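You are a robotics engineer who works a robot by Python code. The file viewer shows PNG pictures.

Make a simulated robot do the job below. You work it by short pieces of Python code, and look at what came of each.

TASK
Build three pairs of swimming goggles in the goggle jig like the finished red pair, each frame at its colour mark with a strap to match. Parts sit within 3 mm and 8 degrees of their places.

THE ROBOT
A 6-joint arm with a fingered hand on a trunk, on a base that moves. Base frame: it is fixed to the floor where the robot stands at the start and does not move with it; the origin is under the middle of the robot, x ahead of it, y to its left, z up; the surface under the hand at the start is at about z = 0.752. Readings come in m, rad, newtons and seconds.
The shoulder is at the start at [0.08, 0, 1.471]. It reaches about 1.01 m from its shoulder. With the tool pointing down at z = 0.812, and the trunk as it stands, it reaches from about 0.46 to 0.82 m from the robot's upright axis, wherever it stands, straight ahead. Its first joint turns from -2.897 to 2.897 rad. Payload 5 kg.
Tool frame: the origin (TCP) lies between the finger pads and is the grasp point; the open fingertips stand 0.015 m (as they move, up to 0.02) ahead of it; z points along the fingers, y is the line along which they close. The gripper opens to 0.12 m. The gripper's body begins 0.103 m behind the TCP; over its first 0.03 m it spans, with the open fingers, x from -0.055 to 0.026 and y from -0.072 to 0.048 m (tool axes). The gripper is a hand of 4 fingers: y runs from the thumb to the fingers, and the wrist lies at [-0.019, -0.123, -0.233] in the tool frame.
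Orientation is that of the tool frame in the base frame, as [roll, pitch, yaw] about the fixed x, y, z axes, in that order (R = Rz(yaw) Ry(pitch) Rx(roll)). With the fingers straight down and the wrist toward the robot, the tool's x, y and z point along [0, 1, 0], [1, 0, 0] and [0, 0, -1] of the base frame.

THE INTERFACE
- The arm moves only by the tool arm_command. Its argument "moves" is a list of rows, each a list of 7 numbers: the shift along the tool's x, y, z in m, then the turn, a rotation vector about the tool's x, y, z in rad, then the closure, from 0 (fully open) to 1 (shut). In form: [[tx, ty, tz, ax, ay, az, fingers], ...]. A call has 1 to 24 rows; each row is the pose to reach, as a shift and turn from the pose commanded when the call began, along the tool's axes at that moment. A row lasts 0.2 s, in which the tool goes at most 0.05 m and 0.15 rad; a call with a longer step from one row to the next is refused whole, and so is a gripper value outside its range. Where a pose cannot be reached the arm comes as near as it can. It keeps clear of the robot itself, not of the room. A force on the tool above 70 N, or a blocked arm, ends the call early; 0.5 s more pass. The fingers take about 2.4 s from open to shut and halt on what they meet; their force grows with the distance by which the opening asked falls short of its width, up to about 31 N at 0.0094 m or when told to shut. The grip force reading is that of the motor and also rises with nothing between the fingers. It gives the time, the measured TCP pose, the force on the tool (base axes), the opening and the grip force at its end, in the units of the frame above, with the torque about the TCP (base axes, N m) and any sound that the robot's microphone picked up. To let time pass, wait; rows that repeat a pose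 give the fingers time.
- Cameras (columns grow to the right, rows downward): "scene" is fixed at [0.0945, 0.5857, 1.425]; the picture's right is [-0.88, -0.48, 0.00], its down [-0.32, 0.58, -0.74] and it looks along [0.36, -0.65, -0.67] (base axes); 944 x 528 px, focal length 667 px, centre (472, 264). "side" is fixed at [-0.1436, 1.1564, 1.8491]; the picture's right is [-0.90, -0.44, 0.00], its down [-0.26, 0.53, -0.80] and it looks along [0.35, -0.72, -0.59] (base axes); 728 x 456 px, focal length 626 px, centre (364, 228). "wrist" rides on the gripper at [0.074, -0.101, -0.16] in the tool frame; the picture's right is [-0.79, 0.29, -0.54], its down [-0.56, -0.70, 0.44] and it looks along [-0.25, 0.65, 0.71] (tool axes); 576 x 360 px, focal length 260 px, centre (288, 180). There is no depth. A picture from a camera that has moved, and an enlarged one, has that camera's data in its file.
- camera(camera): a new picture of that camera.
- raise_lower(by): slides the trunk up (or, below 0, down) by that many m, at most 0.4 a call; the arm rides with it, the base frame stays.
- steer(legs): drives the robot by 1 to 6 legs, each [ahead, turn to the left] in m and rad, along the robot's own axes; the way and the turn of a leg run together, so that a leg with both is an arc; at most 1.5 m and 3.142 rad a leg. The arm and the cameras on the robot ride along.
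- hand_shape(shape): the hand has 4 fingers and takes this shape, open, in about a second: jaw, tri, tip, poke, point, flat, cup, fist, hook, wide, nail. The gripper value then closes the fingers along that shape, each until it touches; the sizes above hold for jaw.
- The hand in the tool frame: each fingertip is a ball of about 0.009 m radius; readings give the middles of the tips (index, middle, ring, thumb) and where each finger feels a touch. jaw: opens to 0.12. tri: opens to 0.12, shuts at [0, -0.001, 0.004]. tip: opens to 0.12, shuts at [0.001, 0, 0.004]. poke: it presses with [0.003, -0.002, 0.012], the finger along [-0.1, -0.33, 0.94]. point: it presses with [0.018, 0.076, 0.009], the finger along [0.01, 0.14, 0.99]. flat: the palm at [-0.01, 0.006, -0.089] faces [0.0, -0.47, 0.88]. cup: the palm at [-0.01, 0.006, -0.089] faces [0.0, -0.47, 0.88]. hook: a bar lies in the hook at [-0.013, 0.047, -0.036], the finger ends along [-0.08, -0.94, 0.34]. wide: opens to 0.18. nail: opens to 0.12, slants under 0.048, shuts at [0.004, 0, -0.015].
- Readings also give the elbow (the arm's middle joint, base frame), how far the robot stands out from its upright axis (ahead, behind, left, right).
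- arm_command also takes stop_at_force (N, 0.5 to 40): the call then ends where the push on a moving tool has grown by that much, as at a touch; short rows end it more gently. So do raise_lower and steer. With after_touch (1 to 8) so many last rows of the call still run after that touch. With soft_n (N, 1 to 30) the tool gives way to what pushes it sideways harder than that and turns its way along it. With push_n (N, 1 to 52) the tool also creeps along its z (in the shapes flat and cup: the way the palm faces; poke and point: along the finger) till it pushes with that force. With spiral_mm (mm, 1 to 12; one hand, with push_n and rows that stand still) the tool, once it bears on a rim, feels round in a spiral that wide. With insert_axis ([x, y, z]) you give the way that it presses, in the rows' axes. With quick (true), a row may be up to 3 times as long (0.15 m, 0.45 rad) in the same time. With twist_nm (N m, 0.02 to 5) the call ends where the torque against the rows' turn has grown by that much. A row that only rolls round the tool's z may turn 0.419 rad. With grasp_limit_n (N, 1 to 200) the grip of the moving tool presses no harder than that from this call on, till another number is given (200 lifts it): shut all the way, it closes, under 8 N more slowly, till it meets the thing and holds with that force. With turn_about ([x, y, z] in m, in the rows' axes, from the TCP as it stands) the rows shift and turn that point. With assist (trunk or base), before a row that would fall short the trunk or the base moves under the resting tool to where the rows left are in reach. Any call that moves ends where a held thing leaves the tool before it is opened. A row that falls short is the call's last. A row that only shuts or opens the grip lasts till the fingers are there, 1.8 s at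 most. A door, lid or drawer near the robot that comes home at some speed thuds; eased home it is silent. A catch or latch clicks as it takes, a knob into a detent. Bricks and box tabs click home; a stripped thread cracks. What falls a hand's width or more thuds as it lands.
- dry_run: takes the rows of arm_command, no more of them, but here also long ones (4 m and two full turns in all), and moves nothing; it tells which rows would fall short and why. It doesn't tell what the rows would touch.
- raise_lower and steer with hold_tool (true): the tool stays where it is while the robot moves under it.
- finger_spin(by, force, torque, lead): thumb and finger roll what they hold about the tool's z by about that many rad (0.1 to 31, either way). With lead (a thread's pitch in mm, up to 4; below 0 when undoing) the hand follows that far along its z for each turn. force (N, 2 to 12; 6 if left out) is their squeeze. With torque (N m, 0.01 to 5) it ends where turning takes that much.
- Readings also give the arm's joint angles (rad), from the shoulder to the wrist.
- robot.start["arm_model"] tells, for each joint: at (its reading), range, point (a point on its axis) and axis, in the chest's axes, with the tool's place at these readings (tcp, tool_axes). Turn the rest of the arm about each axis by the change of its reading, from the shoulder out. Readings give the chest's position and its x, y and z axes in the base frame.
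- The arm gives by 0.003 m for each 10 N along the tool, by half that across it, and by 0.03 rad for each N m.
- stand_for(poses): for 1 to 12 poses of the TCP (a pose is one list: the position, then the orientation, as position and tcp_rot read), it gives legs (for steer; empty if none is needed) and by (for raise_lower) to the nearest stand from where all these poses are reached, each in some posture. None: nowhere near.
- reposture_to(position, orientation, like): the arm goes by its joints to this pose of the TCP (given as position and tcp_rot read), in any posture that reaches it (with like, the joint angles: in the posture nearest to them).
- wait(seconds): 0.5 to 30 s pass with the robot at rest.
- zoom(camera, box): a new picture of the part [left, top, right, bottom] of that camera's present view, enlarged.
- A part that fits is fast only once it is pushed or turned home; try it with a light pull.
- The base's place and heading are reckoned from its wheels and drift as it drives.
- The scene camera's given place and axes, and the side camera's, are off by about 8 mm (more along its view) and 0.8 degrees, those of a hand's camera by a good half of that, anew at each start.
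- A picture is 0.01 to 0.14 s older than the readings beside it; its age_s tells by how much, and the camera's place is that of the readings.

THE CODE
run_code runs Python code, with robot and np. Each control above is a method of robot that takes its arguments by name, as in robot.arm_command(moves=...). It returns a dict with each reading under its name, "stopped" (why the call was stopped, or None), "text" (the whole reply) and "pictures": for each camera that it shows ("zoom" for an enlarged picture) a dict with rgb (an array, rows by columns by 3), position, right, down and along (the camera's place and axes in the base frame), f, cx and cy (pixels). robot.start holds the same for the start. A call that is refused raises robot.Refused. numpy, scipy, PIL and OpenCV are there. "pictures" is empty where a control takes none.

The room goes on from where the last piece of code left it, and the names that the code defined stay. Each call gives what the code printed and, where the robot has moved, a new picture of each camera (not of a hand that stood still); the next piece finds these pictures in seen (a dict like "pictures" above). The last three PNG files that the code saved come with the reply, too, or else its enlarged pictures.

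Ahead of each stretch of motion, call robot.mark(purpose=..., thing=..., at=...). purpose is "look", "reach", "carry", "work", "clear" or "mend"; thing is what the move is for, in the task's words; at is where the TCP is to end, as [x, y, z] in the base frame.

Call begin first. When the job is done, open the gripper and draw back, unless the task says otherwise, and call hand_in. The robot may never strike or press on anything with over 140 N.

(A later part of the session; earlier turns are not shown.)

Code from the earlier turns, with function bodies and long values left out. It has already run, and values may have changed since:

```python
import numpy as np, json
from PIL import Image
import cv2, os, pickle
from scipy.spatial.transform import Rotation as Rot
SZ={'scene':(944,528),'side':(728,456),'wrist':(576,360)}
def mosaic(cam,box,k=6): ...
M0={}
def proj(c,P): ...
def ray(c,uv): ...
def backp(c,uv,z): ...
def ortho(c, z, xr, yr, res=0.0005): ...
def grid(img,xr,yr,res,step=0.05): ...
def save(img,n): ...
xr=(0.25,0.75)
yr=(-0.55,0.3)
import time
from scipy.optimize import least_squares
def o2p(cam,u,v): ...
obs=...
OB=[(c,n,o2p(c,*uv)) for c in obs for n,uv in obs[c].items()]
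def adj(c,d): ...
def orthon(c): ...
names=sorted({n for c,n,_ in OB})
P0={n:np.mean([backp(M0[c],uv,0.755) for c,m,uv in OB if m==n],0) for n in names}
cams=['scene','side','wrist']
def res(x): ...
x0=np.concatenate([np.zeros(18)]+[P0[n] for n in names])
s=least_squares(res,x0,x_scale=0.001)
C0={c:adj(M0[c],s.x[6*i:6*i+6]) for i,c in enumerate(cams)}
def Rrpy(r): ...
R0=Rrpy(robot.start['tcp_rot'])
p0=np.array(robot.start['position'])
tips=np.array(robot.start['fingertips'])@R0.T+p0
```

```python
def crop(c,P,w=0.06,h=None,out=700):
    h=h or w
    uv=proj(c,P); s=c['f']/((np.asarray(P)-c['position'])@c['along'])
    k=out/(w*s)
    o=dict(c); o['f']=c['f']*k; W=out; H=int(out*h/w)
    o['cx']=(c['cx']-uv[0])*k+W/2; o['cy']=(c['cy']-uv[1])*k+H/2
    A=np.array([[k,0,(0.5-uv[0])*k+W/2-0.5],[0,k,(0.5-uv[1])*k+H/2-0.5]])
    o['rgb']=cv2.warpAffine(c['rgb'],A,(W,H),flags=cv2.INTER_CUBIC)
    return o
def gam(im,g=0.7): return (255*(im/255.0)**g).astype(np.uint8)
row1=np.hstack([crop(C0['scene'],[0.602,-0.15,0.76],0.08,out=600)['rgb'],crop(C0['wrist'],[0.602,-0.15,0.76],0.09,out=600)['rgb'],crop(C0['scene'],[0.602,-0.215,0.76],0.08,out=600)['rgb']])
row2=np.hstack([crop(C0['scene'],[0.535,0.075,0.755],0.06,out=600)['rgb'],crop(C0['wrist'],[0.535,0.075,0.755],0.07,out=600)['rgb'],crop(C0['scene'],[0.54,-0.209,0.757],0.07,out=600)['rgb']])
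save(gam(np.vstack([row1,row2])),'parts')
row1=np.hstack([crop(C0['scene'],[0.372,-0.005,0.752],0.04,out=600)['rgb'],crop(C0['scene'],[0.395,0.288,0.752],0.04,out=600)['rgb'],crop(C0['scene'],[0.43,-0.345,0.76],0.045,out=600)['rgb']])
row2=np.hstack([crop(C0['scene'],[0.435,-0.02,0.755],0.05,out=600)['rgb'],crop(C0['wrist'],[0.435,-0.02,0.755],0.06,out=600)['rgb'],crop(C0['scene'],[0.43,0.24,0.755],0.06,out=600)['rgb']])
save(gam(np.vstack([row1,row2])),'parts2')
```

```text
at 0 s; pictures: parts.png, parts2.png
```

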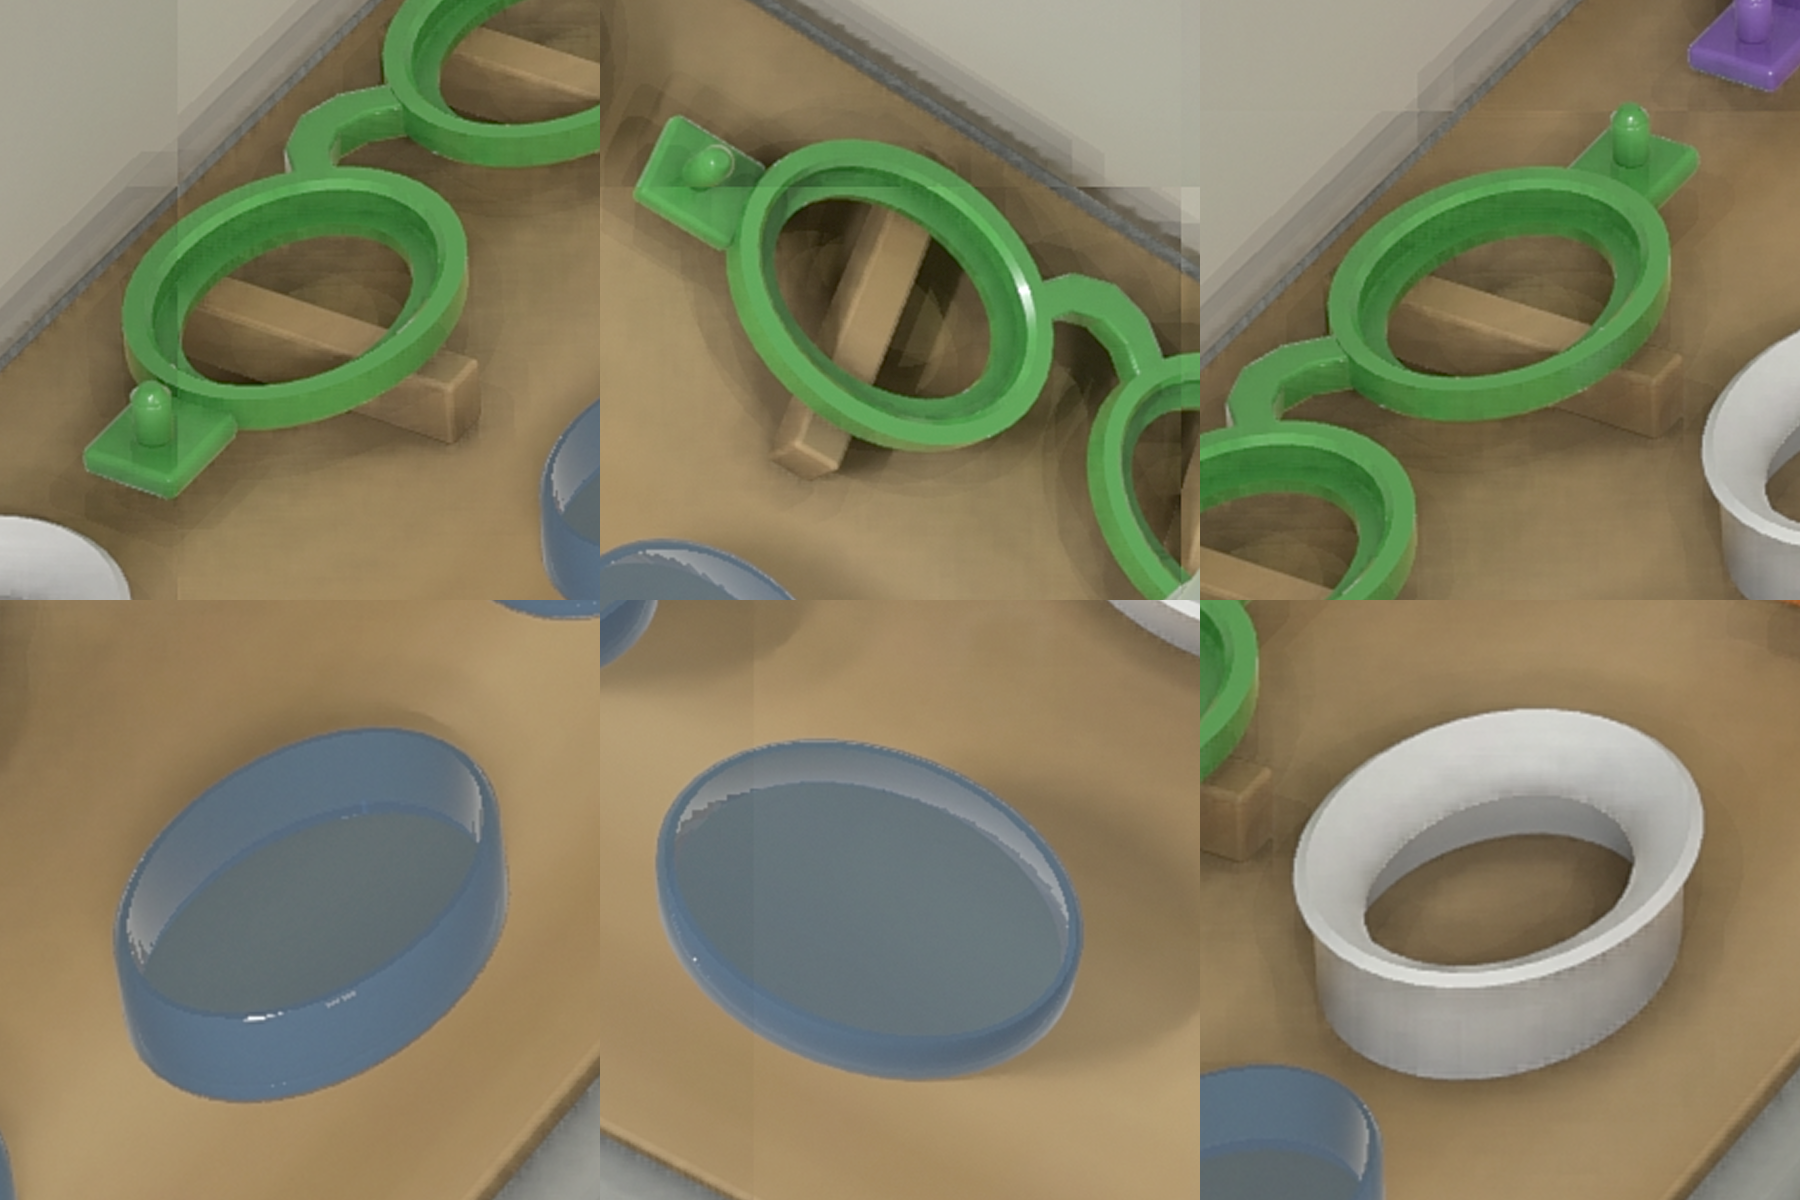

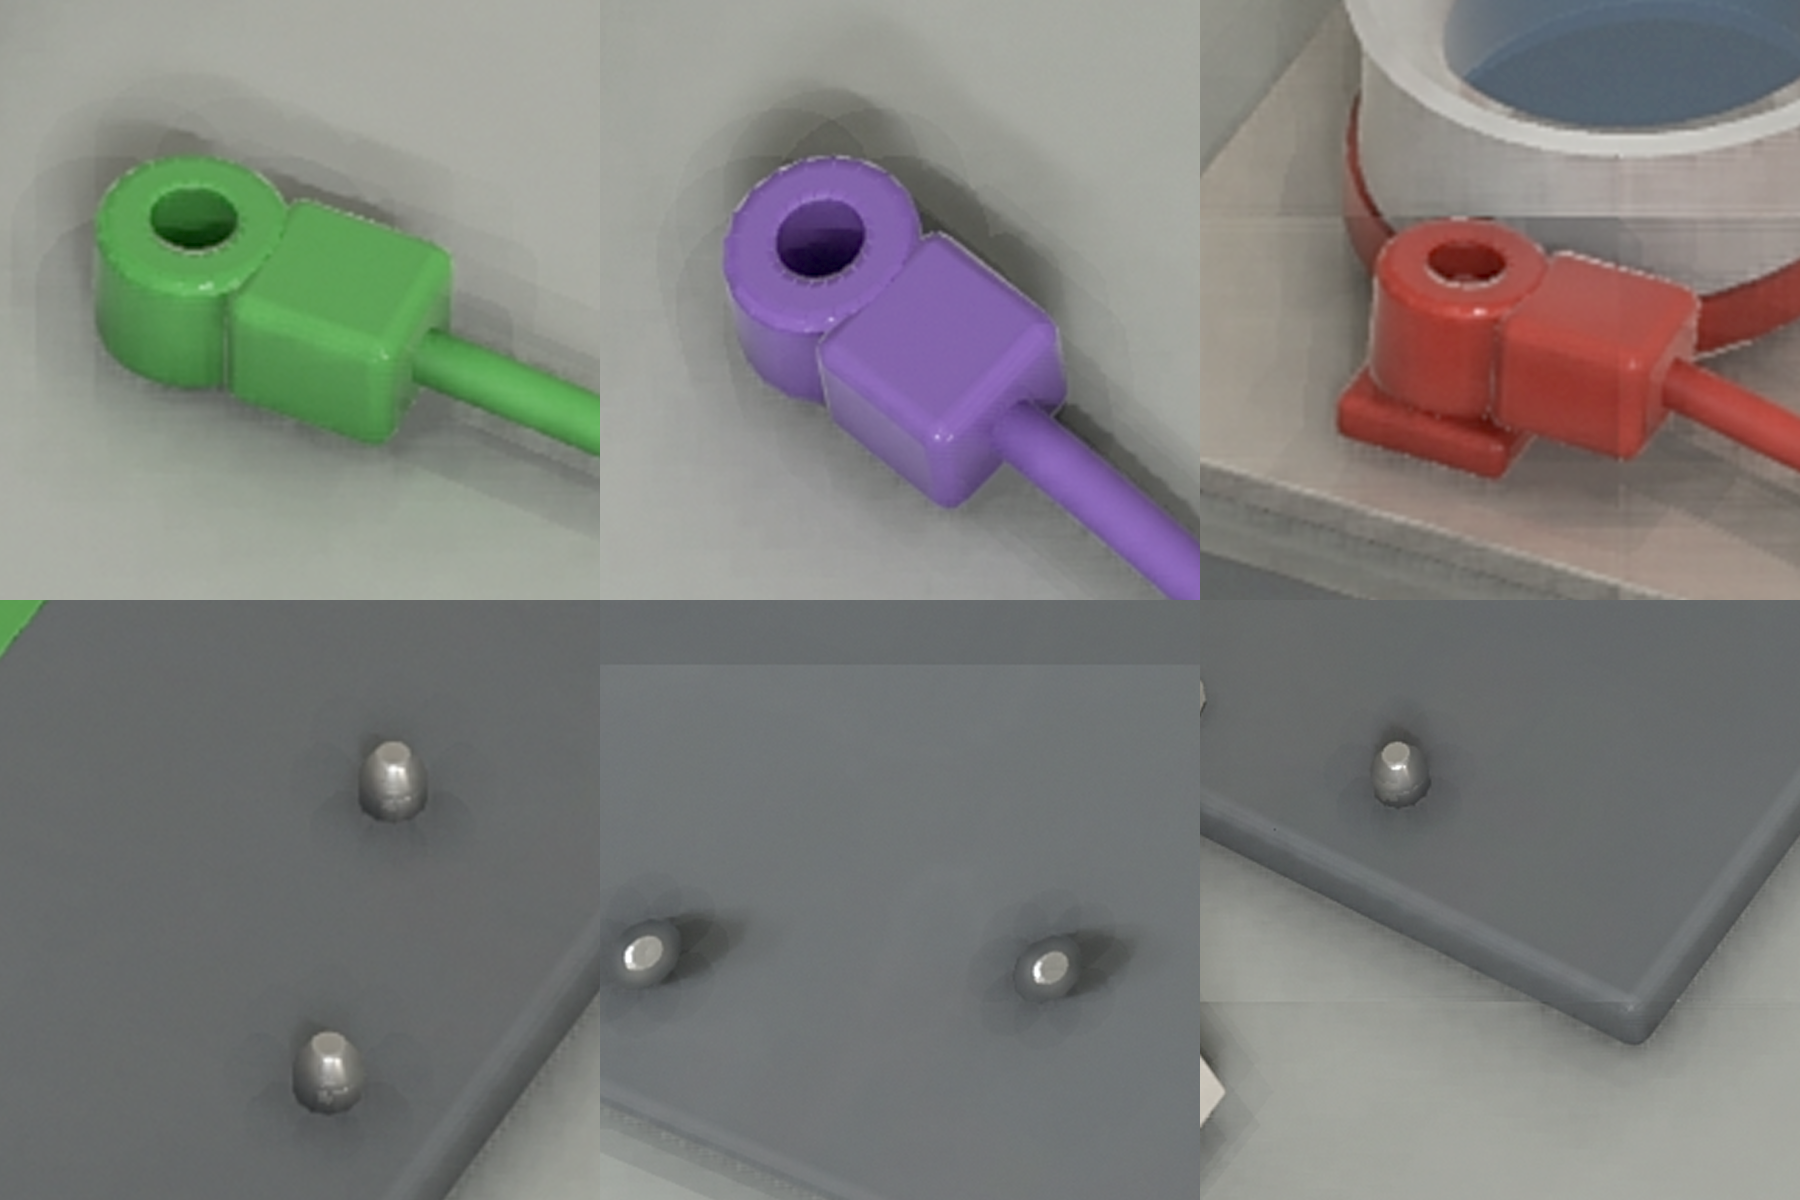

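```python
lib=r'''
import numpy as np, cv2
from scipy.optimize import least_squares
from scipy.spatial.transform import Rotation as Rot
from scipy.ndimage import map_coordinates, gaussian_filter1d
def Rz(a): return np.array([[np.cos(a),-np.sin(a),0],[np.sin(a),np.cos(a),0],[0,0,1]])
def ell(a,b,z,n=48,cy=0,cx=0):
    # a along y, b along x ; returns points, tangents, outward normals (local)
    t=(np.arange(n)+0.5)*2*np.pi/n
    P=np.stack([cx+b*np.cos(t),cy+a*np.sin(t),np.full(n,z)],1)
    T=np.stack([-b*np.sin(t),a*np.cos(t),0*t],1); T/=np.linalg.norm(T,axis=1)[:,None]
    N=np.stack([T[:,1],-T[:,0],0*t],1)
    return P,T,N
def seg(A,B,n=8,N=(0,0,1)):
    A=np.array(A,float);B=np.array(B,float); t=np.linspace(0.15,0.85,n)[:,None]
    T=(B-A)/np.linalg.norm(B-A)
    return A+t*(B-A),np.tile(T,(n,1)),np.tile(np.array(N,float),(n,1))
def place(c,R,p): return c[0]@R.T+p,c[1]@R.T,c[2]@R.T
def pj(c,P):
    d=P-c['position']; z=d@c['along']
    return np.stack([c['cx']+c['f']*(d@c['right'])/z, c['cy']+c['f']*(d@c['down'])/z],-1)
def fimg(c):
    if '_f' not in c: c['_f']=cv2.GaussianBlur((c['rgb'].astype(np.float32)/255)**0.7*255,(0,0),0.8)
    return c['_f']
def search(c,P,T,wmm,thr=2.0,mode=None):
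    uv=pj(c,P); t=pj(c,P+T*1e-4)-uv; t/=np.linalg.norm(t,axis=1)[:,None]+1e-12
    nn=np.stack([t[:,1],-t[:,0]],1)
    s=c['f']/np.median((P-c['position'])@c['along'])/1000
    w=max(2.0,wmm*s); ss=np.arange(-w-2,w+2.01,0.5)
    im=fimg(c); H,W=im.shape[:2]
    prof=0
    for o in(-1.5,0,1.5):
        q=uv[:,None,:]+ss[None,:,None]*nn[:,None,:]+o*t[:,None,:]-0.5
        prof=prof+cv2.remap(im,q[...,0].astype(np.float32),q[...,1].astype(np.float32),cv2.INTER_LINEAR,borderMode=cv2.BORDER_REPLICATE)/3
    if mode=='chroma':
        prof=prof/(prof.sum(-1,keepdims=True)+20)*400
    g=np.linalg.norm(gaussian_filter1d(prof,1.2,axis=1,order=1),axis=2)*2
    gw=g*np.exp(-0.5*(ss/(w*0.9))**2)[None]
    gw[:,:4]=0; gw[:,-4:]=0
    k=gw.argmax(1); i=np.arange(len(k)); k=np.clip(k,1,len(ss)-2)
    a,b,d=g[i,k-1],g[i,k],g[i,k+1]
    off=np.clip(0.5*(a-d)/(a-2*b+d-1e-9),-1,1)
    e=uv+(ss[k]+0.5*off)[:,None]*nn
    ok=(b>thr)&(b>=a*0.98)&(b>=d*0.98)&(uv[:,0]>w)&(uv[:,0]<W-w)&(uv[:,1]>w)&(uv[:,1]<H-w)
    if 'mask' in c:
        ok&=c['mask'][np.clip(uv[:,1].astype(int),0,H-1),np.clip(uv[:,0].astype(int),0,W-1)]
    return e,nn,ok,s
def vis(c,cur,kind):
    P,T,N=cur; v=c['position']-P; v=v/np.linalg.norm(v,axis=1)[:,None]
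    f=(v*N).sum(1)
    inf=((P-c['position'])@c['along'])>0.03
    if kind=='all': return inf
    if kind=='near': return inf&(f>0.05)
    if kind=='far': return inf&(f<-0.05)
    if kind=='near2': return inf&(f>0.2)
def fit(par,free,camf,items,ws=(3,1.5,0.8,0.5),prior=None,sig=0.15,verbose=True):
    # items: (camkey, modelfunc(par)-> list of (curve,kind,mode))
    par=dict(par)
    for w in ws:
        data=[]; C={}
        for ck,mf in items:
            if ck not in C: C[ck]=camf(ck,par)
            c=C[ck]; L=[]
            for cur,kind,mode in mf(par):
                m=vis(c,cur,kind)
                if m.sum()==0: L.append(None); continue
                e,nn,ok,s=search(c,cur[0][m],cur[1][m],w,mode=mode)
                idx=np.where(m)[0][ok]; L.append((idx,e[ok],nn[ok],s) if len(idx) else None)
            data.append(L)
        def rf(x,split=False):
            p=dict(par); p.update(zip(free,x)); C={}; r=[]; cache={}
            for (ck,mf),L in zip(items,data):
                if ck not in C: C[ck]=camf(ck,p)
                if id(mf) not in cache: cache[id(mf)]=mf(p)
                rr=[np.zeros(0)]
                for (cur,kind,mode),d in zip(cache[id(mf)],L):
                    if d is None: continue
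                    rr.append(((pj(C[ck],cur[0][d[0]])-d[1])*d[2]).sum(1)/d[3])
                r.append(np.concatenate(rr))
            if split: return r
            r=np.concatenate(r)/sig; k=max(1.0,w/sig/4)
            r=np.sign(r)*k*np.sqrt(np.log1p((r/k)**2))
            return np.concatenate([r,np.array(prior(p))]) if prior else r
        s=least_squares(rf,np.array([par[k] for k in free]),x_scale=1e-3,diff_step=None,max_nfev=12)
        par.update(zip(free,s.x))
    rs=rf(s.x,True); al=np.concatenate(rs)
    try: sd=dict(zip(free,np.sqrt(np.diag(np.linalg.inv(s.jac.T@s.jac)))))
    except Exception: sd={}
    par['_sd']=sd; par['_n']=len(al); par['_mad']=float(np.median(np.abs(al))) if len(al) else 9; par['_in']=float((np.abs(al)<0.25).mean()) if len(al) else 0
    if verbose: print('n',len(al),'mad mm %.3f'%par['_mad'],'inl %.2f'%par['_in'])
    return par
def draw(c,curs,col=(255,0,0),r=1):
    im=c['rgb']
    for cur,kind,mode in curs:
        m=vis(c,cur,kind)
        for u in pj(c,cur[0][m]):
            if abs(u[0])<2e4 and abs(u[1])<2e4: cv2.circle(im,(int((u[0]-0.5)*16),int((u[1]-0.5)*16)),r*16,col,-1,cv2.LINE_AA,4)
    return im
def pose(p,n):
    R=Rz(p.get(n+'a',0))
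    if n+'rx' in p: R=Rot.from_rotvec([p[n+'rx'],p[n+'ry'],0]).as_matrix()@R
    return R,np.array([p[n+'x'],p[n+'y'],p[n+'z'] if n+'z' in p else p['ztray']])
def m_lens(n):
    def f(p):
        R,o=pose(p,n)
        return [(place(ell(p['La'],p['Lb'],p['Lh']),R,o),'far','chroma'),(place(ell(p['La0'],p['Lb0'],p['Lh0']),R,o),'near','chroma')]
    return f
def m_seal(n):
    def f(p):
        R,o=pose(p,n)
        return [(place(ell(p['Sa'],p['Sb'],p['Sh']),R,o),'far',None),(place(ell(p['Sa'],p['Sb'],p['Sh2']),R,o),'near',None),(place(ell(p['Sa0'],p['Sb0'],0),R,o),'near2',None)]
    return f
def m_frame(n):
    def f(p):
        R,o=pose(p,n); L=[]
        for s in(-1,1):
            cy=s*p['Fd']
            a=ell(p['Fa'],p['Fb'],p['Fh'],cy=cy); b=ell(p['Fa'],p['Fb'],0,cy=cy)
            k=np.abs(a[0][:,0])>0.0085
            k&=~((a[0][:,0]>0)&(np.abs(a[0][:,1])<0.016))
            L+=[(place(tuple(x[k] for x in a),R,o),'far','chroma'),(place(tuple(x[k] for x in b),R,o),'near','chroma')]
            L+=[(place(ell(p['Fai'],p['Fbi'],0,cy=cy),R,o),'far','chroma')]
        return L
    return f
def m_mark(n):
    def f(p):
        R=Rz(p['Ja']); o=np.array([p['Jx'],p['Jy'],p['Jz']]); cy={'p':1,'g':0,'o':-1}[n]*p['Jd']
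        x0,x1,w=p['Mx0'],p['Mx1'],p['Mw']
        Q=[(x0,cy-w,0),(x0,cy+w,0),(x1,cy+w,0),(x1,cy-w,0)]
        return [(place(seg(Q[i],Q[(i+1)%4],12 if i%2==0 else 5),R,o),'all','chroma') for i in range(4)]
    return f
def m_screw(p):
    R=Rz(p['Ja']); o=np.array([p['Jx'],p['Jy'],p['Jz']])
    return [(place(ell(p['Wr'],p['Wr'],p['Wh'],20,cy=s*p['Wy'],cx=p['Wx']),R,o),'far',None) for s in(-1,1)]
def pinxy(p):
    return [(s*p['Px'],t*p['Py']) for s in(-1,1) for t in(-1,1)]+[(p['Pex'],t*p['Pey']) for t in(-1,1)]+[(p['Pcx'],0)]
def m_pins(p):
    R=Rz(p['Ja']); o=np.array([p['Jx'],p['Jy'],p['Jz']]); L=[]
    for k in(-1,0,1):
        for x,y in pinxy(p):
            L.append(ell(p['Pr'],p['Pr'],p['Ph'],10,cy=y+k*p['Jd'],cx=x))
    c=tuple(np.concatenate([l[i] for l in L]) for i in range(3))
    return [(place(c,R,o),'far',None)]
def m_eye(n):
    def f(p):
        R,o=pose(p,n)
        e=ell(p['Er'],p['Er'],p['Eh']-0.0005,36); k=e[0][:,0]>-0.003
        b=ell(p['Er'],p['Er'],0.0005,36)
        L=[(place(ell(p['Ei'],p['Ei'],p['Eh']-0.0003,24),R,o),'all',None),(place(tuple(x[k] for x in e),R,o),'far','chroma'),(place(tuple(x[k] for x in b),R,o),'near','chroma')]
        for s in(-1,1):
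            L+=[(place(seg((-0.007,s*p['Ew'],p['Eh']-0.0005),(-p['El'],s*p['Ew'],p['Eh']-0.0005),10,(0,s,0)),R,o),'far','chroma'),
                (place(seg((-0.007,s*p['Ew'],0.0005),(-p['El'],s*p['Ew'],0.0005),10,(0,s,0)),R,o),'near','chroma')]
        L+=[(place(seg((-p['El'],-p['Ew'],0.0005),(-p['El'],p['Ew'],0.0005),8,(-1,0,0)),R,o),'near','chroma')]
        return L
    return f
'''
open('/workdir/vl.py','w').write(lib); exec(lib)
xr=(0.33,0.66); yr=(-0.46,0.32)
save(grid(ortho(C0['scene'],0.7533,xr,yr,0.0004),xr,yr,0.0004,0.02),'o_scene')
save(grid(ortho(C0['wrist'],0.7533,xr,yr,0.0004),xr,yr,0.0004,0.02),'o_wrist')
```

```text
at 0 s; pictures: o_scene.png, o_wrist.png
```

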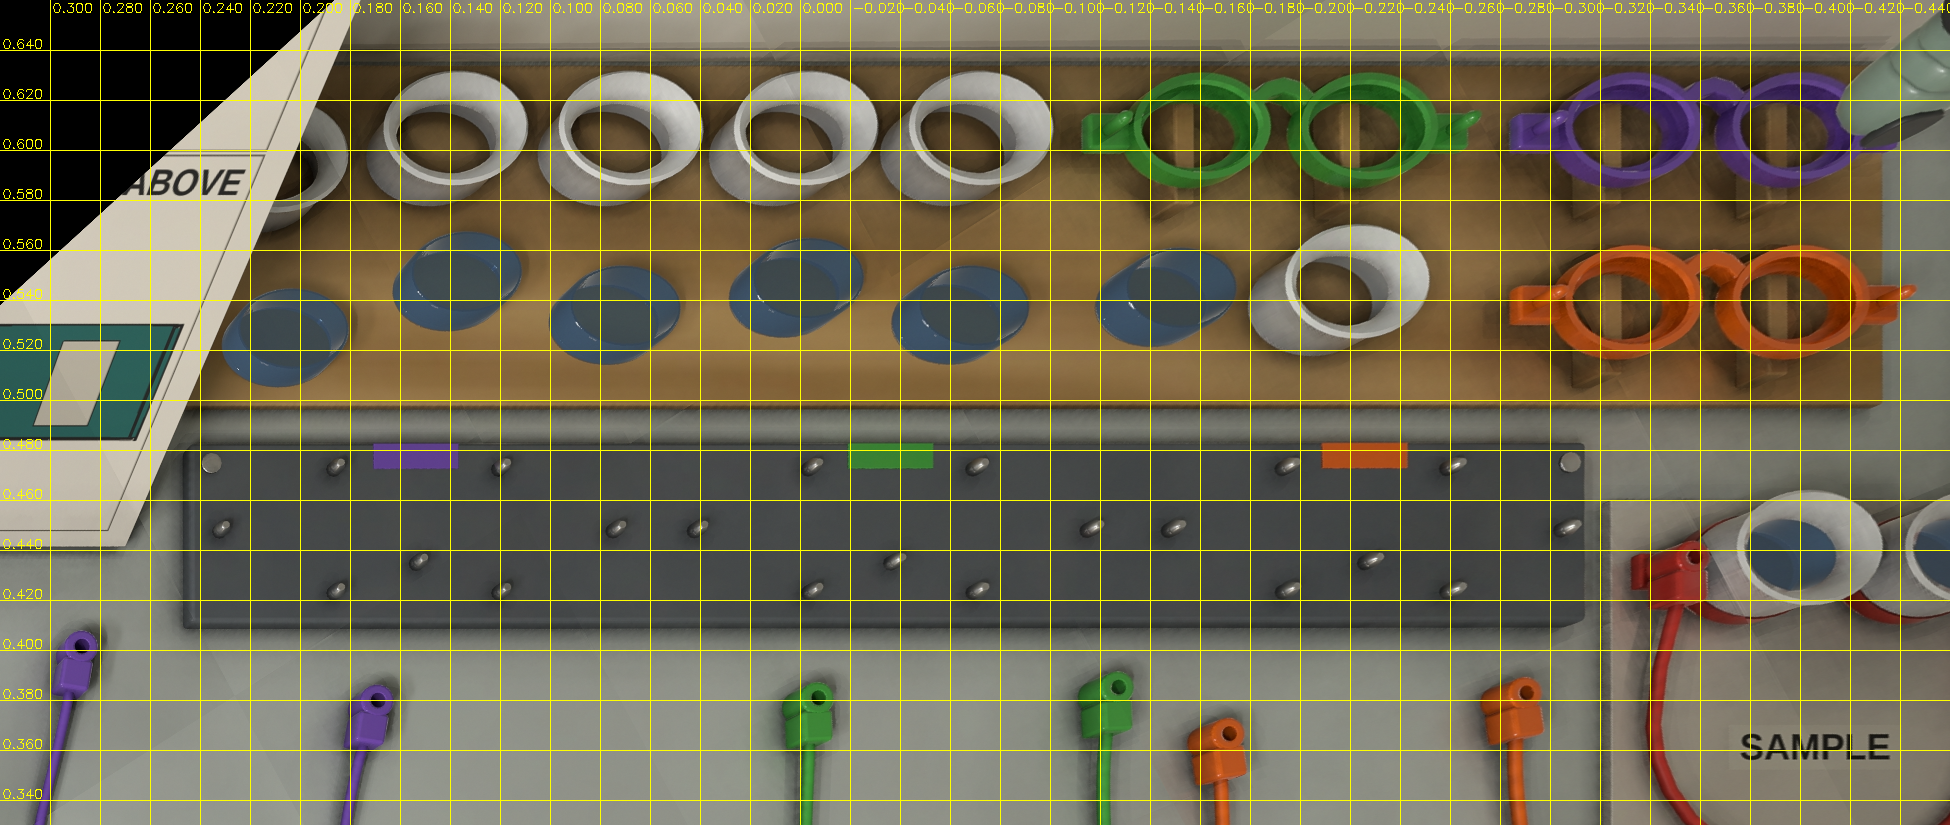

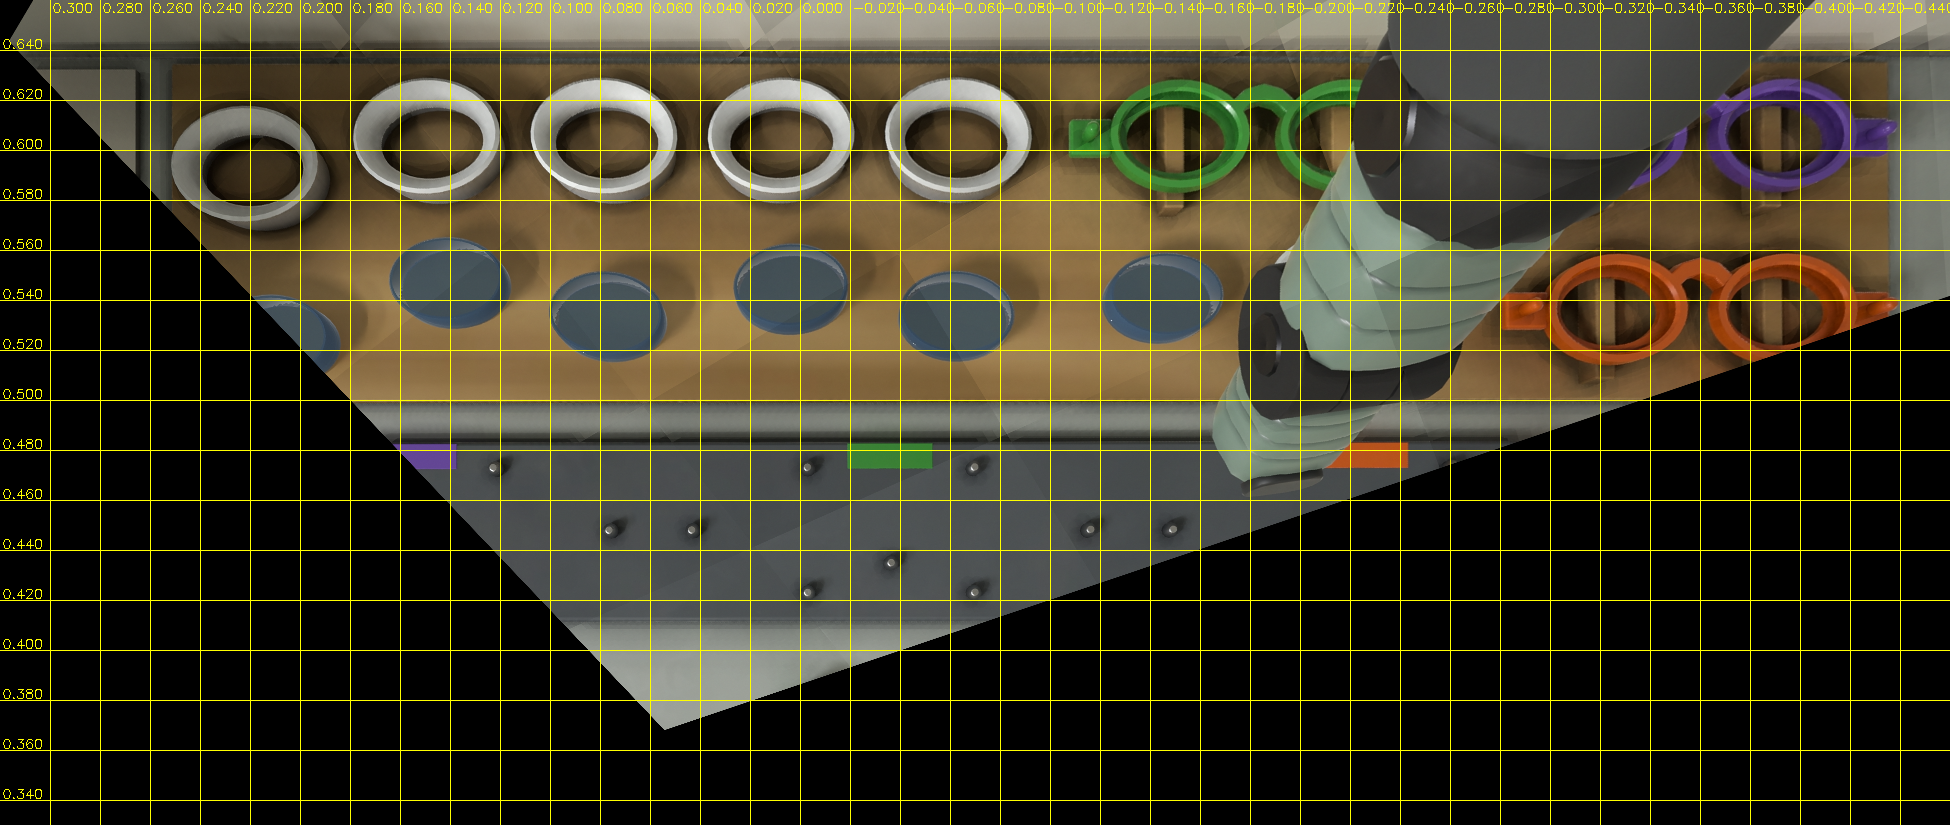

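```python
par=dict(ztray=0.7488,La=0.0215,Lb=0.0165,Lh=0.011,La0=0.0215,Lb0=0.0165,Lh0=0.0005,Sa=0.0285,Sb=0.0225,Sh=0.016,Sh2=0.0155,Sa0=0.025,Sb0=0.020,
 Fd=0.033,Fa=0.027,Fb=0.022,Fh=0.006,Fai=0.019,Fbi=0.014,Ja=0,Jx=0.448,Jy=-0.036,Jz=0.7533,Jd=0.19,Mx0=0.025,Mx1=0.0346,Mw=0.017,Wr=0.004,Wh=0.0005,Wy=0.272,Wx=0.027,
 Px=0.025,Py=0.033,Pex=0,Pey=0.079,Pcx=-0.013,Pr=0.0014,Ph=0.005,Er=0.0065,Eh=0.010,Ei=0.0028,Ew=0.0058,El=0.0175,ztab=0.746)
for n,(x,y) in dict(L1=(0.524,0.208),L2=(0.5465,0.1395),L3=(0.5333,0.0766),L4=(0.544,0.0036),L5=(0.5333,-0.062),L6=(0.5405,-0.1448),S1=(0.5897,0.2156),S2=(0.6006,0.1452),S3=(0.6004,0.0767),S4=(0.6002,0.008),S5=(0.6003,-0.0609),S6=(0.5399,-0.2091)).items():
    par[n+'x']=x;par[n+'y']=y;par[n+'a']=0
for n,(x,y) in dict(Fg=(0.6013,-0.182),Fp=(0.601,-0.3505),Fo=(0.5336,-0.352)).items():
    par[n+'x']=x;par[n+'y']=y;par[n+'a']=0;par[n+'z']=0.756
for n,(x,y,a) in dict(Ep1=(0.4004,0.2888,-0.2),Ep2=(0.3786,0.1707,-0.2),Eg1=(0.38,-0.0049,0),Eg2=(0.3843,-0.1244,0),Eo1=(0.3656,-0.1685,0),Eo2=(0.3819,-0.287,0)).items():
    par[n+'x']=x;par[n+'y']=y;par[n+'a']=a;par[n+'z']=0.746
for i,c in enumerate(cams):
    for j in range(6): par['c%s%d'%(c,j)]=s.x[6*i+j]
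for c in M0: fimg(M0[c])
def camf0(k,p): return adj(M0[k],np.array([p['c%s%d'%(k,j)] for j in range(6)]))
MF={n:m_lens(n) for n in['L1','L2','L3','L4','L5','L6']}
MF.update({n:m_seal(n) for n in['S1','S2','S3','S4','S5','S6']})
MF.update({n:m_frame(n) for n in['Fg','Fp','Fo']})
MF.update({n:m_eye(n) for n in['Ep1','Ep2','Eg1','Eg2','Eo1','Eo2']})
MF.update({'M'+n:m_mark(n) for n in'pgo'}); MF['W']=m_screw; MF['P']=m_pins
skip={'scene':['S1'],'side':['S1','S2','L1'],'wrist':['S6','L1','Ep1','Ep2','Eg1','Eg2','Eo1','Eo2','W','Fp']}
def grp(ns,shape,extra=''):
    global par
    it=[(c,MF[n]) for c in cams for n in ns if n not in skip[c]]
    fr=shape+[n+k for n in ns for k in 'xya'+extra if n+k in par]
    par=fit(par,fr,camf0,it,ws=(2.5,1.5,0.8,0.5))
    print({k:round(float(par[k]),4) for k in fr})
grp(['L1','L2','L3','L4','L5','L6'],['La','Lb','Lh','La0','Lb0','Lh0'])
grp(['S1','S2','S3','S4','S5','S6'],['Sa','Sb','Sh','Sh2','Sa0','Sb0'])
grp(['Fg','Fp','Fo'],['Fd','Fa','Fb','Fh','Fai','Fbi'],'z')
grp(['Ep1','Ep2','Eg1','Eg2','Eo1','Eo2'],['Er','Eh','Ei','Ew','El'])
grp(['Mp','Mg','Mo','W','P'],['Ja','Jy','Jd','Mx0','Mx1','Mw','Wr','Wy','Wx','Px','Py','Jx','Pey','Pcx','Ph'])
def show(c,P,w,ms,p=None,out=450):
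    cc=crop(c,P,w,out=out); cc['rgb']=gam(cc['rgb'])
    for m in ms: draw(cc,m(p or par))
    return cc['rgb']
rows=[]
for c in['scene','wrist']:
    cc=camf0(c,par)
    rows.append(np.hstack([show(cc,[0.533,0.077,0.753],0.06,[MF['L3']]),show(cc,[0.6,0.008,0.757],0.075,[MF['S4']]),show(cc,[0.6,-0.15,0.757],0.075,[MF['Fg']]),show(cc,[0.46,-0.02,0.755],0.075,[MF['P'],MF['Mg']])]))
cc=camf0('scene',par)
rows.append(np.hstack([show(cc,[par[n+'x']-0.005,par[n+'y'],0.751],0.04,[MF[n]]) for n in['Ep1','Eg1','Eo2']]+[show(cc,[0.533,-0.38,0.757],0.075,[MF['Fo']])]))
save(np.vstack(rows),'fit')
```

```text
n 644 mad mm 0.054 inl 0.97
{'La': 0.0225, 'Lb': 0.0164, 'Lh': 0.0115, 'La0': 0.0225, 'Lb0': 0.0164, 'Lh0': 0.0015, 'L1x': 0.5237, 'L1y': 0.2075, 'L1a': -0.0197, 'L2x': 0.5461, 'L2y': 0.139, 'L2a': 0.0506, 'L3x': 0.5326, 'L3y': 0.0762, 'L3a': -0.0591, 'L4x': 0.5436, 'L4y': 0.0037, 'L4a': 0.0539, 'L5x': 0.5328, 'L5y': -0.0617, 'L5a': -0.0609, 'L6x': 0.54, 'L6y': -0.1438, 'L6a': -0.0034}
n 813 mad mm 0.066 inl 0.96
{'Sa': 0.0285, 'Sb': 0.0225, 'Sh': 0.0153, 'Sh2': 0.0154, 'Sa0': 0.0257, 'Sb0': 0.0199, 'S1x': 0.5897, 'S1y': 0.2163, 'S1a': 0.0251, 'S2x': 0.6007, 'S2y': 0.1453, 'S2a': 0.0402, 'S3x': 0.6006, 'S3y': 0.0763, 'S3a': -0.0523, 'S4x': 0.6007, 'S4y': 0.0074, 'S4a': 0.0519, 'S5x': 0.6007, 'S5y': -0.0616, 'S5a': -0.0533, 'S6x': 0.5404, 'S6y': -0.2096, 'S6a': 0.0276}
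n 540 mad mm 0.102 inl 0.84
{'Fd': 0.033, 'Fa': 0.0272, 'Fb': 0.0209, 'Fh': 0.0057, 'Fai': 0.0189, 'Fbi': 0.013, 'Fgx': 0.6014, 'Fgy': -0.1811, 'Fga': 0.0017, 'Fgz': 0.759, 'Fpx': 0.6031, 'Fpy': -0.3539, 'Fpa': 0.0009, 'Fpz': 0.7569, 'Fox': 0.5339, 'Foy': -0.3515, 'Foa': -0.0005, 'Foz': 0.7587}
n 754 mad mm 0.069 inl 0.92
{'Er': 0.0061, 'Eh': 0.0102, 'Ei': 0.0027, 'Ew': 0.0051, 'El': 0.0164, 'Ep1x': 0.4006, 'Ep1y': 0.2887, 'Ep1a': -0.1969, 'Ep2x': 0.3791, 'Ep2y': 0.1709, 'Ep2a': -0.1886, 'Eg1x': 0.38, 'Eg1y': -0.0047, 'Eg1a': 0.0287, 'Eg2x': 0.3843, 'Eg2y': -0.1243, 'Eg2a': 0.0249, 'Eo1x': 0.3658, 'Eo1y': -0.1685, 'Eo1a': 0.1219, 'Eo2x': 0.382, 'Eo2y': -0.287, 'Eo2a': 0.1176}
n 524 mad mm 0.060 inl 0.98
{'Ja': 0.0009, 'Jy': -0.0359, 'Jd': 0.1897, 'Mx0': 0.0247, 'Mx1': 0.0352, 'Mw': 0.0172, 'Wr': 0.0039, 'Wy': 0.2716, 'Wx': 0.0271, 'Px': 0.0247, 'Py': 0.033, 'Jx': 0.4479, 'Pey': 0.0786, 'Pcx': -0.013, 'Ph': 0.0051}
at 0 s; pictures: fit.png
```

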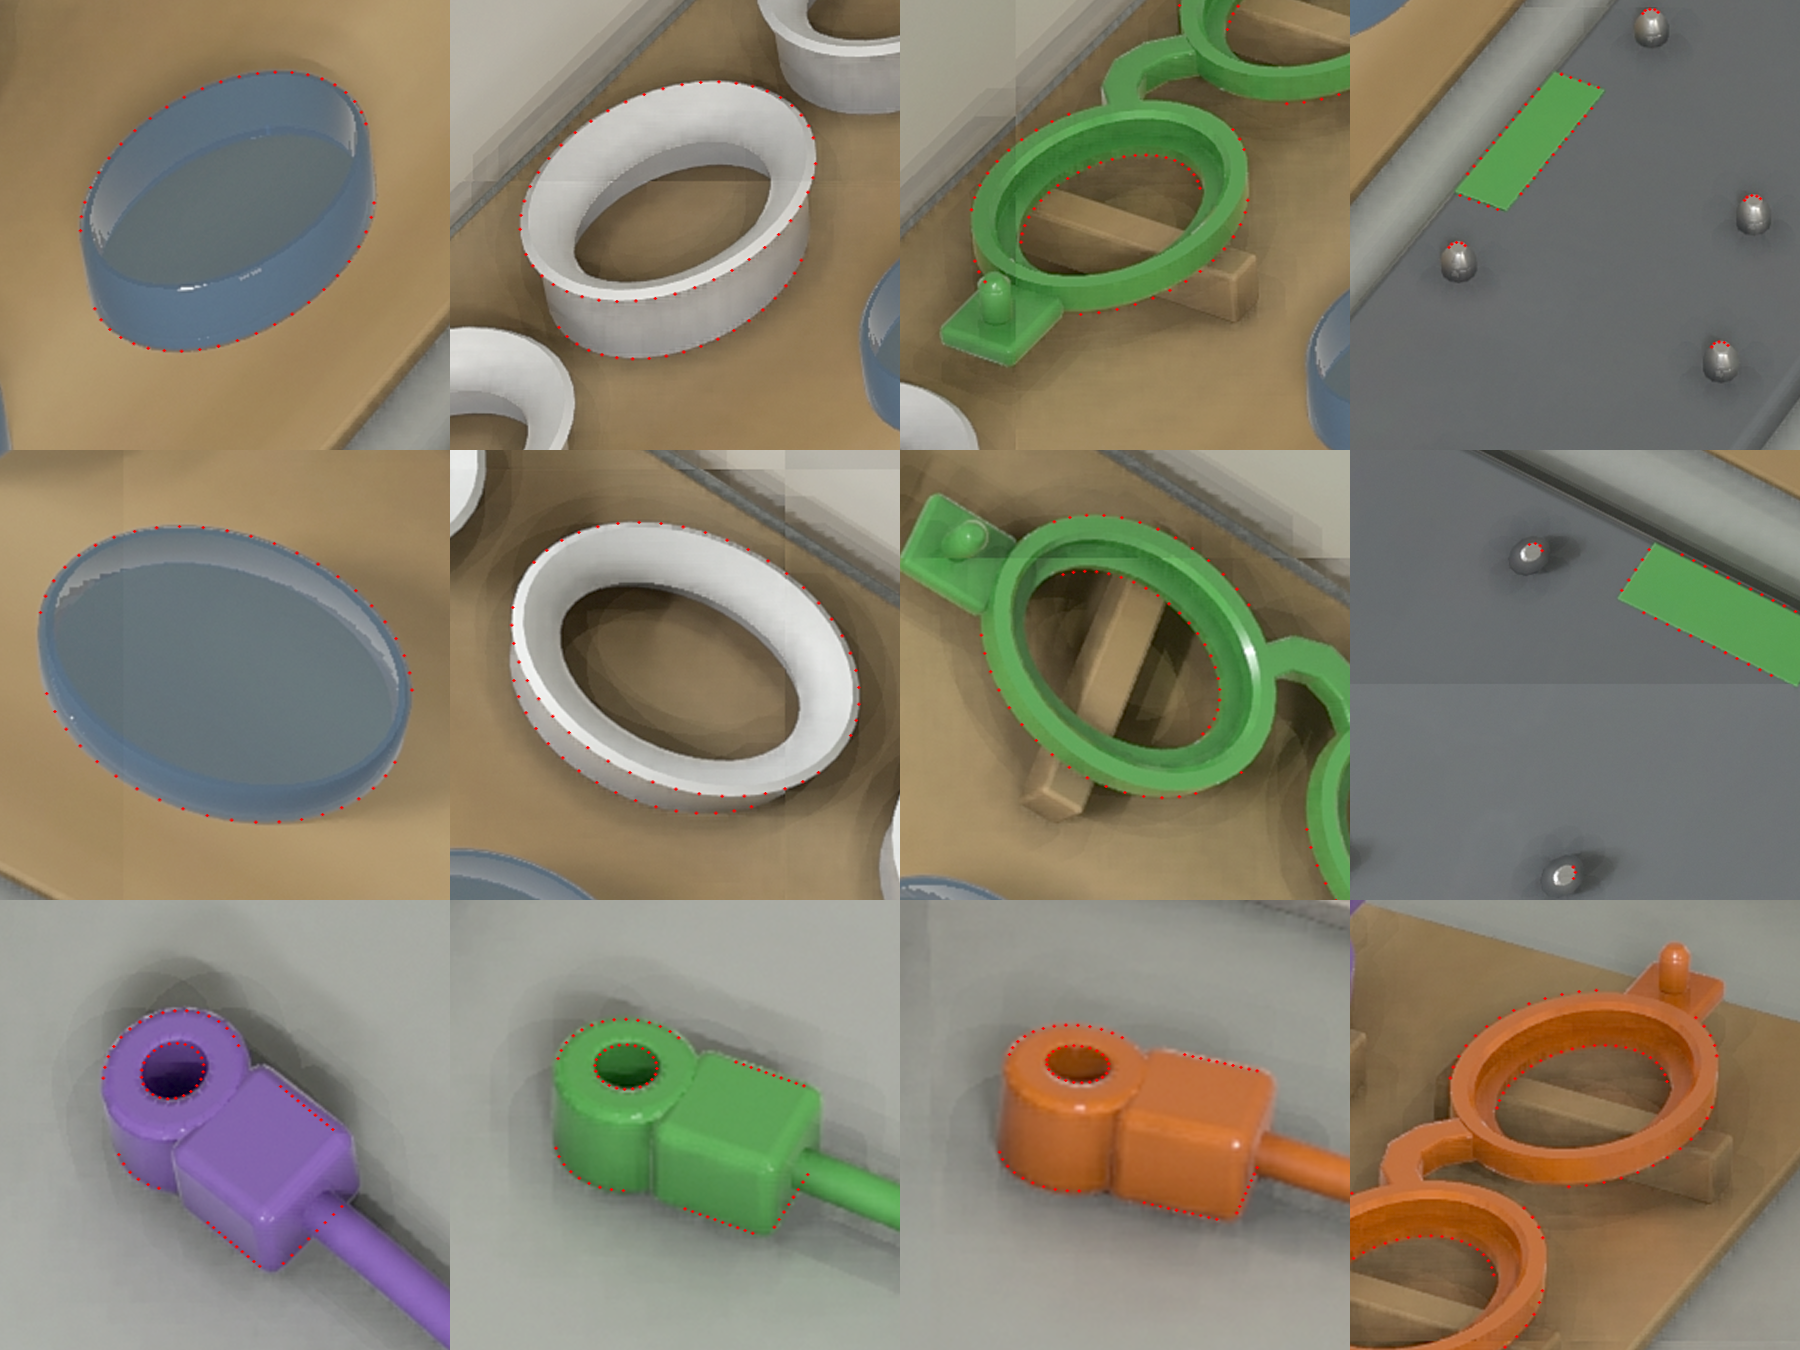

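```python
lib2=r'''
def sphere_sil(c,ctr,r,dirv,n=40,cmin=0.25):
    v=ctr-c['position']; D=np.linalg.norm(v); v=v/D
    a=np.cross(v,[0.3,0.5,0.8]); a/=np.linalg.norm(a); b=np.cross(v,a)
    t=np.arange(n)*2*np.pi/n
    N=np.cos(t)[:,None]*a+np.sin(t)[:,None]*b; T=-np.sin(t)[:,None]*a+np.cos(t)[:,None]*b
    k=N@dirv>cmin
    return N[k],T[k]
def m_tip(c,ctrf,dirv,rk='tipr',cmin=0.3,p0=None):
    N,T=sphere_sil(c,ctrf(p0),0.009,np.array(dirv,float),cmin=cmin)
    def f(p): return [((ctrf(p)+N*p[rk],T,N),'all',None)]
    return f
'''
open('/workdir/vl.py','a').write(lib2); exec(lib2)
# shift gauge up by 6 mm
par_old=dict(par)
for k in list(par):
    if k in('ztray','ztab','Jz') or (k[0] in 'FE' and k.endswith('z')) or k in('cscene2','cside2','cwrist2'): par[k]+=0.006
par['tipr']=0.009; par['thr']=0.01
M0['side']=mosaic('side',[260,76,480,380]); orthon(M0['side']); fimg(M0['side'])
rows=[]
for c in cams:
    cc=camf0(c,par); row=[]
    for i in(0,3):
        m=m_tip(cc,lambda p,i=i:tips[i],(0,0,-1),cmin=-2,p0=par)
        row.append(show(cc,tips[i]+np.array([0,-0.008,0])*(i==0),0.06,[m]))
    rows.append(np.vstack(row))
save(np.hstack(rows),'fit')
```

```text
tile off side 1 0 -0.1999999999999318 0.39999999999997726 3756.5
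tile off side 1 3 -0.1999999999999318 -0.40000000000009095 3756.5
at 0 s; pictures: fit.png
```

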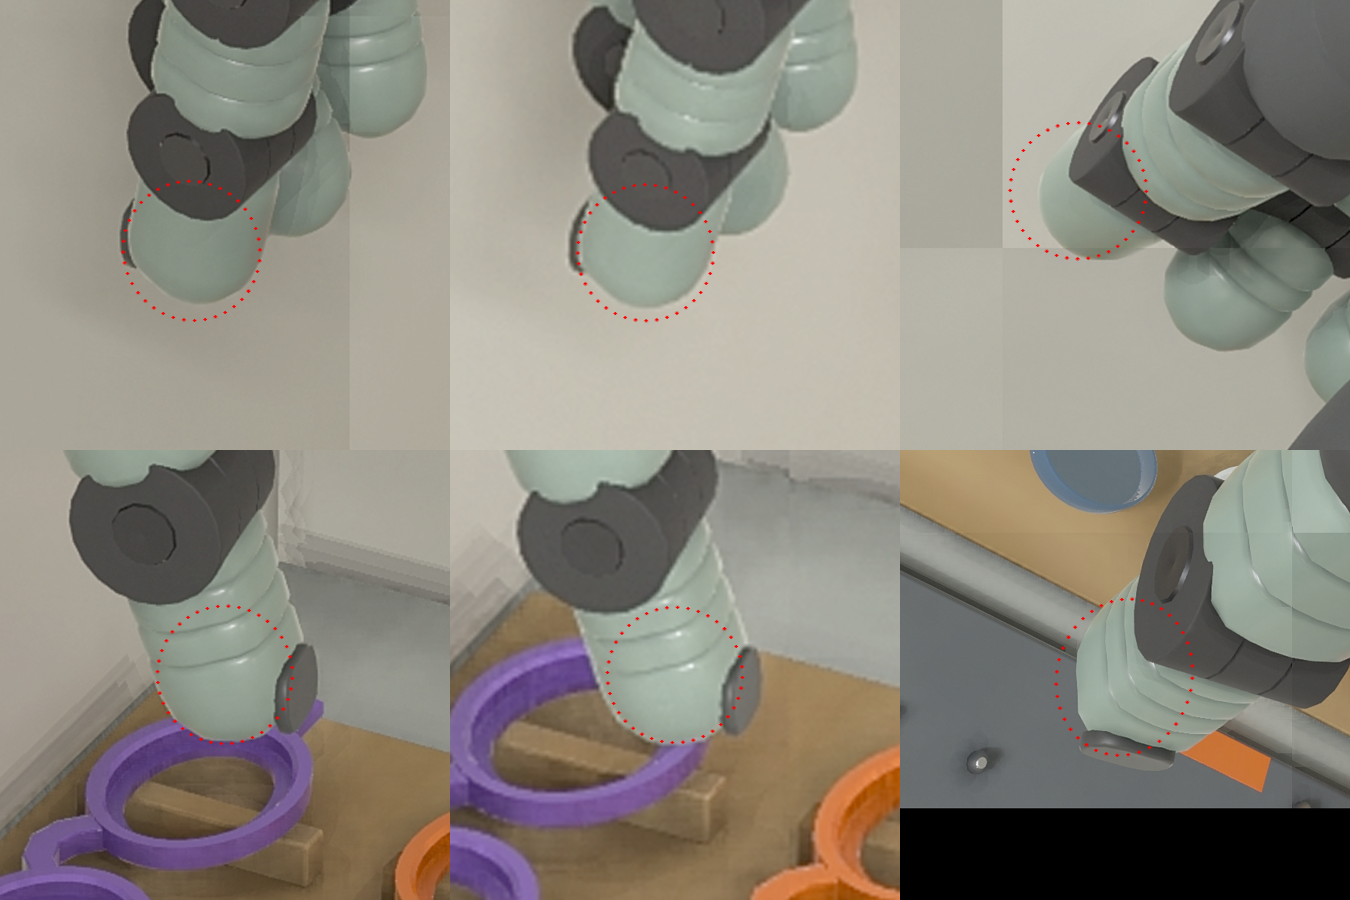

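```python
TO=[]
for c,pts in {'scene':[(198,238),(225,222)],'side':[(197,243),(225,222)],'wrist':[(205,196),None]}.items():
    cc=camf0(c,par)
    for i,uv in zip((0,3),pts):
        if uv is None: continue
        k=crop(cc,tips[i]+np.array([0,-0.008,0])*(i==0),0.06,out=450)
        TO.append((c,i,np.array([(uv[0]-k['cx'])/k['f'],(uv[1]-k['cy'])/k['f']])))
def prior0(p):
    r=[]
    for c in cams:
        s_=0.55 if c=='wrist' else 1
        r+=[p['c%s%d'%(c,j)]/((0.006 if j<3 else 0.009)*s_) for j in range(6)]
    for c,i,n in TO:
        cc=camf0(c,p); d=tips[i]-cc['position']; z=d@cc['along']
        r+=list((np.array([d@cc['right'],d@cc['down']])-n*z)/0.001)
    r+=[(p['ztab']-0.752)/0.001,(p['Jd']-0.19)/0.0002]
    return r
def tie(mf):
    def f(p):
        q=dict(p)
        for n in['Ep1','Ep2','Eg1','Eg2','Eo1','Eo2']: q[n+'z']=p['ztab']
        for n in['Fg','Fp','Fo']: q[n+'z']=p['zfr']
        q['Eh']=0.0102; q['ztray']=p['ztab']+p['dtray']
        return mf(q)
    return f
par['zfr']=0.765; par['Fpx']=0.6014; par['Fpy']=-0.3515; par['dtray']=0.003
MT={n:tie(m) for n,m in MF.items()}
it=[(c,MT[n]) for c in cams for n in MT if n not in skip[c]]
fr=[k for k in par if k[0]!='_' and k not in('tipr','thr','Pex','Wh','Eh','Pr','ztray') and not(k[0] in'FE' and k.endswith('z'))]
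t=time.time()
par=fit(par,fr,camf0,it,ws=(1.0,0.5),prior=prior0)
print(time.time()-t)
print({k:round(float(par[k]),4) for k in fr}); print(np.round(prior0(par),1))
C0={c:camf0(c,par) for c in cams}
def base_cam(c,pic): 
    o=dict(C0[c]); o.pop('_f',None); o.update({k:pic[k] for k in('f','cx','cy','rgb')}); return o
z1=base_cam('scene',robot.zoom(camera='scene',box=[0,200,400,528])['pictures']['zoom'])
z2=base_cam('side',robot.zoom(camera='side',box=[80,200,400,456])['pictures']['zoom'])
z3=base_cam('scene',robot.zoom(camera='scene',box=[520,250,944,528])['pictures']['zoom'])
```

```text
n 3449 mad mm 0.044 inl 0.96
24.99188232421875
{'La': 0.0223, 'Lb': 0.0164, 'Lh': 0.0112, 'La0': 0.0225, 'Lb0': 0.0164, 'Lh0': 0.0011, 'Sa': 0.0285, 'Sb': 0.0225, 'Sh': 0.0149, 'Sh2': 0.015, 'Sa0': 0.026, 'Sb0': 0.02, 'Fd': 0.0329, 'Fa': 0.0271, 'Fb': 0.0209, 'Fh': 0.0056, 'Fai': 0.0188, 'Fbi': 0.013, 'Ja': 0.0029, 'Jx': 0.4476, 'Jy': -0.0339, 'Jz': 0.7593, 'Jd': 0.1899, 'Mx0': 0.0248, 'Mx1': 0.0352, 'Mw': 0.0172, 'Wr': 0.004, 'Wy': 0.2718, 'Wx': 0.027, 'Px': 0.0247, 'Py': 0.033, 'Pey': 0.0787, 'Pcx': -0.013, 'Ph': 0.0051, 'Er': 0.0061, 'Ei': 0.0028, 'Ew': 0.0051, 'El': 0.0164, 'ztab': 0.7518, 'L1x': 0.5228, 'L1y': 0.2097, 'L1a': -0.021, 'L2x': 0.5455, 'L2y': 0.1409, 'L2a': 0.0558, 'L3x': 0.5321, 'L3y': 0.0782, 'L3a': -0.0516, 'L4x': 0.5433, 'L4y': 0.0057, 'L4a': 0.0555, 'L5x': 0.5326, 'L5y': -0.0597, 'L5a': -0.058, 'L6x': 0.5399, 'L6y': -0.1419, 'L6a': -0.0015, 'S1x': 0.589, 'S1y': 0.2181, 'S1a': 0.0241, 'S2x': 0.5999, 'S2y': 0.1474, 'S2a': 0.0542, 'S3x': 0.6001, 'S3y': 0.0784, 'S3a': -0.0484, 'S4x': 0.6003, 'S4y': 0.0095, 'S4a': 0.0568, 'S5x': 0.6005, 'S5y': -0.0595, 'S5a': -0.0471, 'S6x': 0.5405, 'S6y': -0.2077, 'S6a': 0.0393, 'Fgx': 0.6011, 'Fgy': -0.1786, 'Fga': 0.0025, 'Fpx': 0.6016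, 'Fpy': -0.3485, 'Fpa': 0.0031, 'Fox': 0.5338, 'Foy': -0.3485, 'Foa': 0.0013, 'Ep1x': 0.3998, 'Ep1y': 0.2907, 'Ep1a': -0.1948, 'Ep2x': 0.3785, 'Ep2y': 0.1728, 'Ep2a': -0.1907, 'Eg1x': 0.3797, 'Eg1y': -0.0027, 'Eg1a': 0.0239, 'Eg2x': 0.3842, 'Eg2y': -0.1225, 'Eg2a': 0.0207, 'Eo1x': 0.3657, 'Eo1y': -0.1666, 'Eo1a': 0.1236, 'Eo2x': 0.3822, 'Eo2y': -0.2854, 'Eo2a': 0.1187, 'cscene0': 0.0042, 'cscene1': 0.0002, 'cscene2': 0.0022, 'cscene3': -0.0065, 'cscene4': -0.0081, 'cscene5': -0.0068, 'cside0': -0.0063, 'cside1': 0.0041, 'cside2': 0.0026, 'cside3': -0.0008, 'cside4': 0.001, 'cside5': 0.0149, 'cwrist0': -0.0039, 'cwrist1': 0.0024, 'cwrist2': 0.0066, 'cwrist3': 0.0022, 'cwrist4': -0.0041, 'cwrist5': 0.0016, 'zfr': 0.7659, 'dtray': 0.0035}
[ 0.7  0.   0.4 -0.7 -0.9 -0.8 -1.   0.7  0.4 -0.1  0.1  1.7 -1.2  0.7
  2.   0.4 -0.8  0.3 -0.   0.3  0.6 -1.2  0.1  0.4  0.  -0.7 -1.3 -0.3
 -0.2 -0.5]
at 0 s; pictures: 079_zoom.png, 080_zoom.png, 081_zoom.png
```

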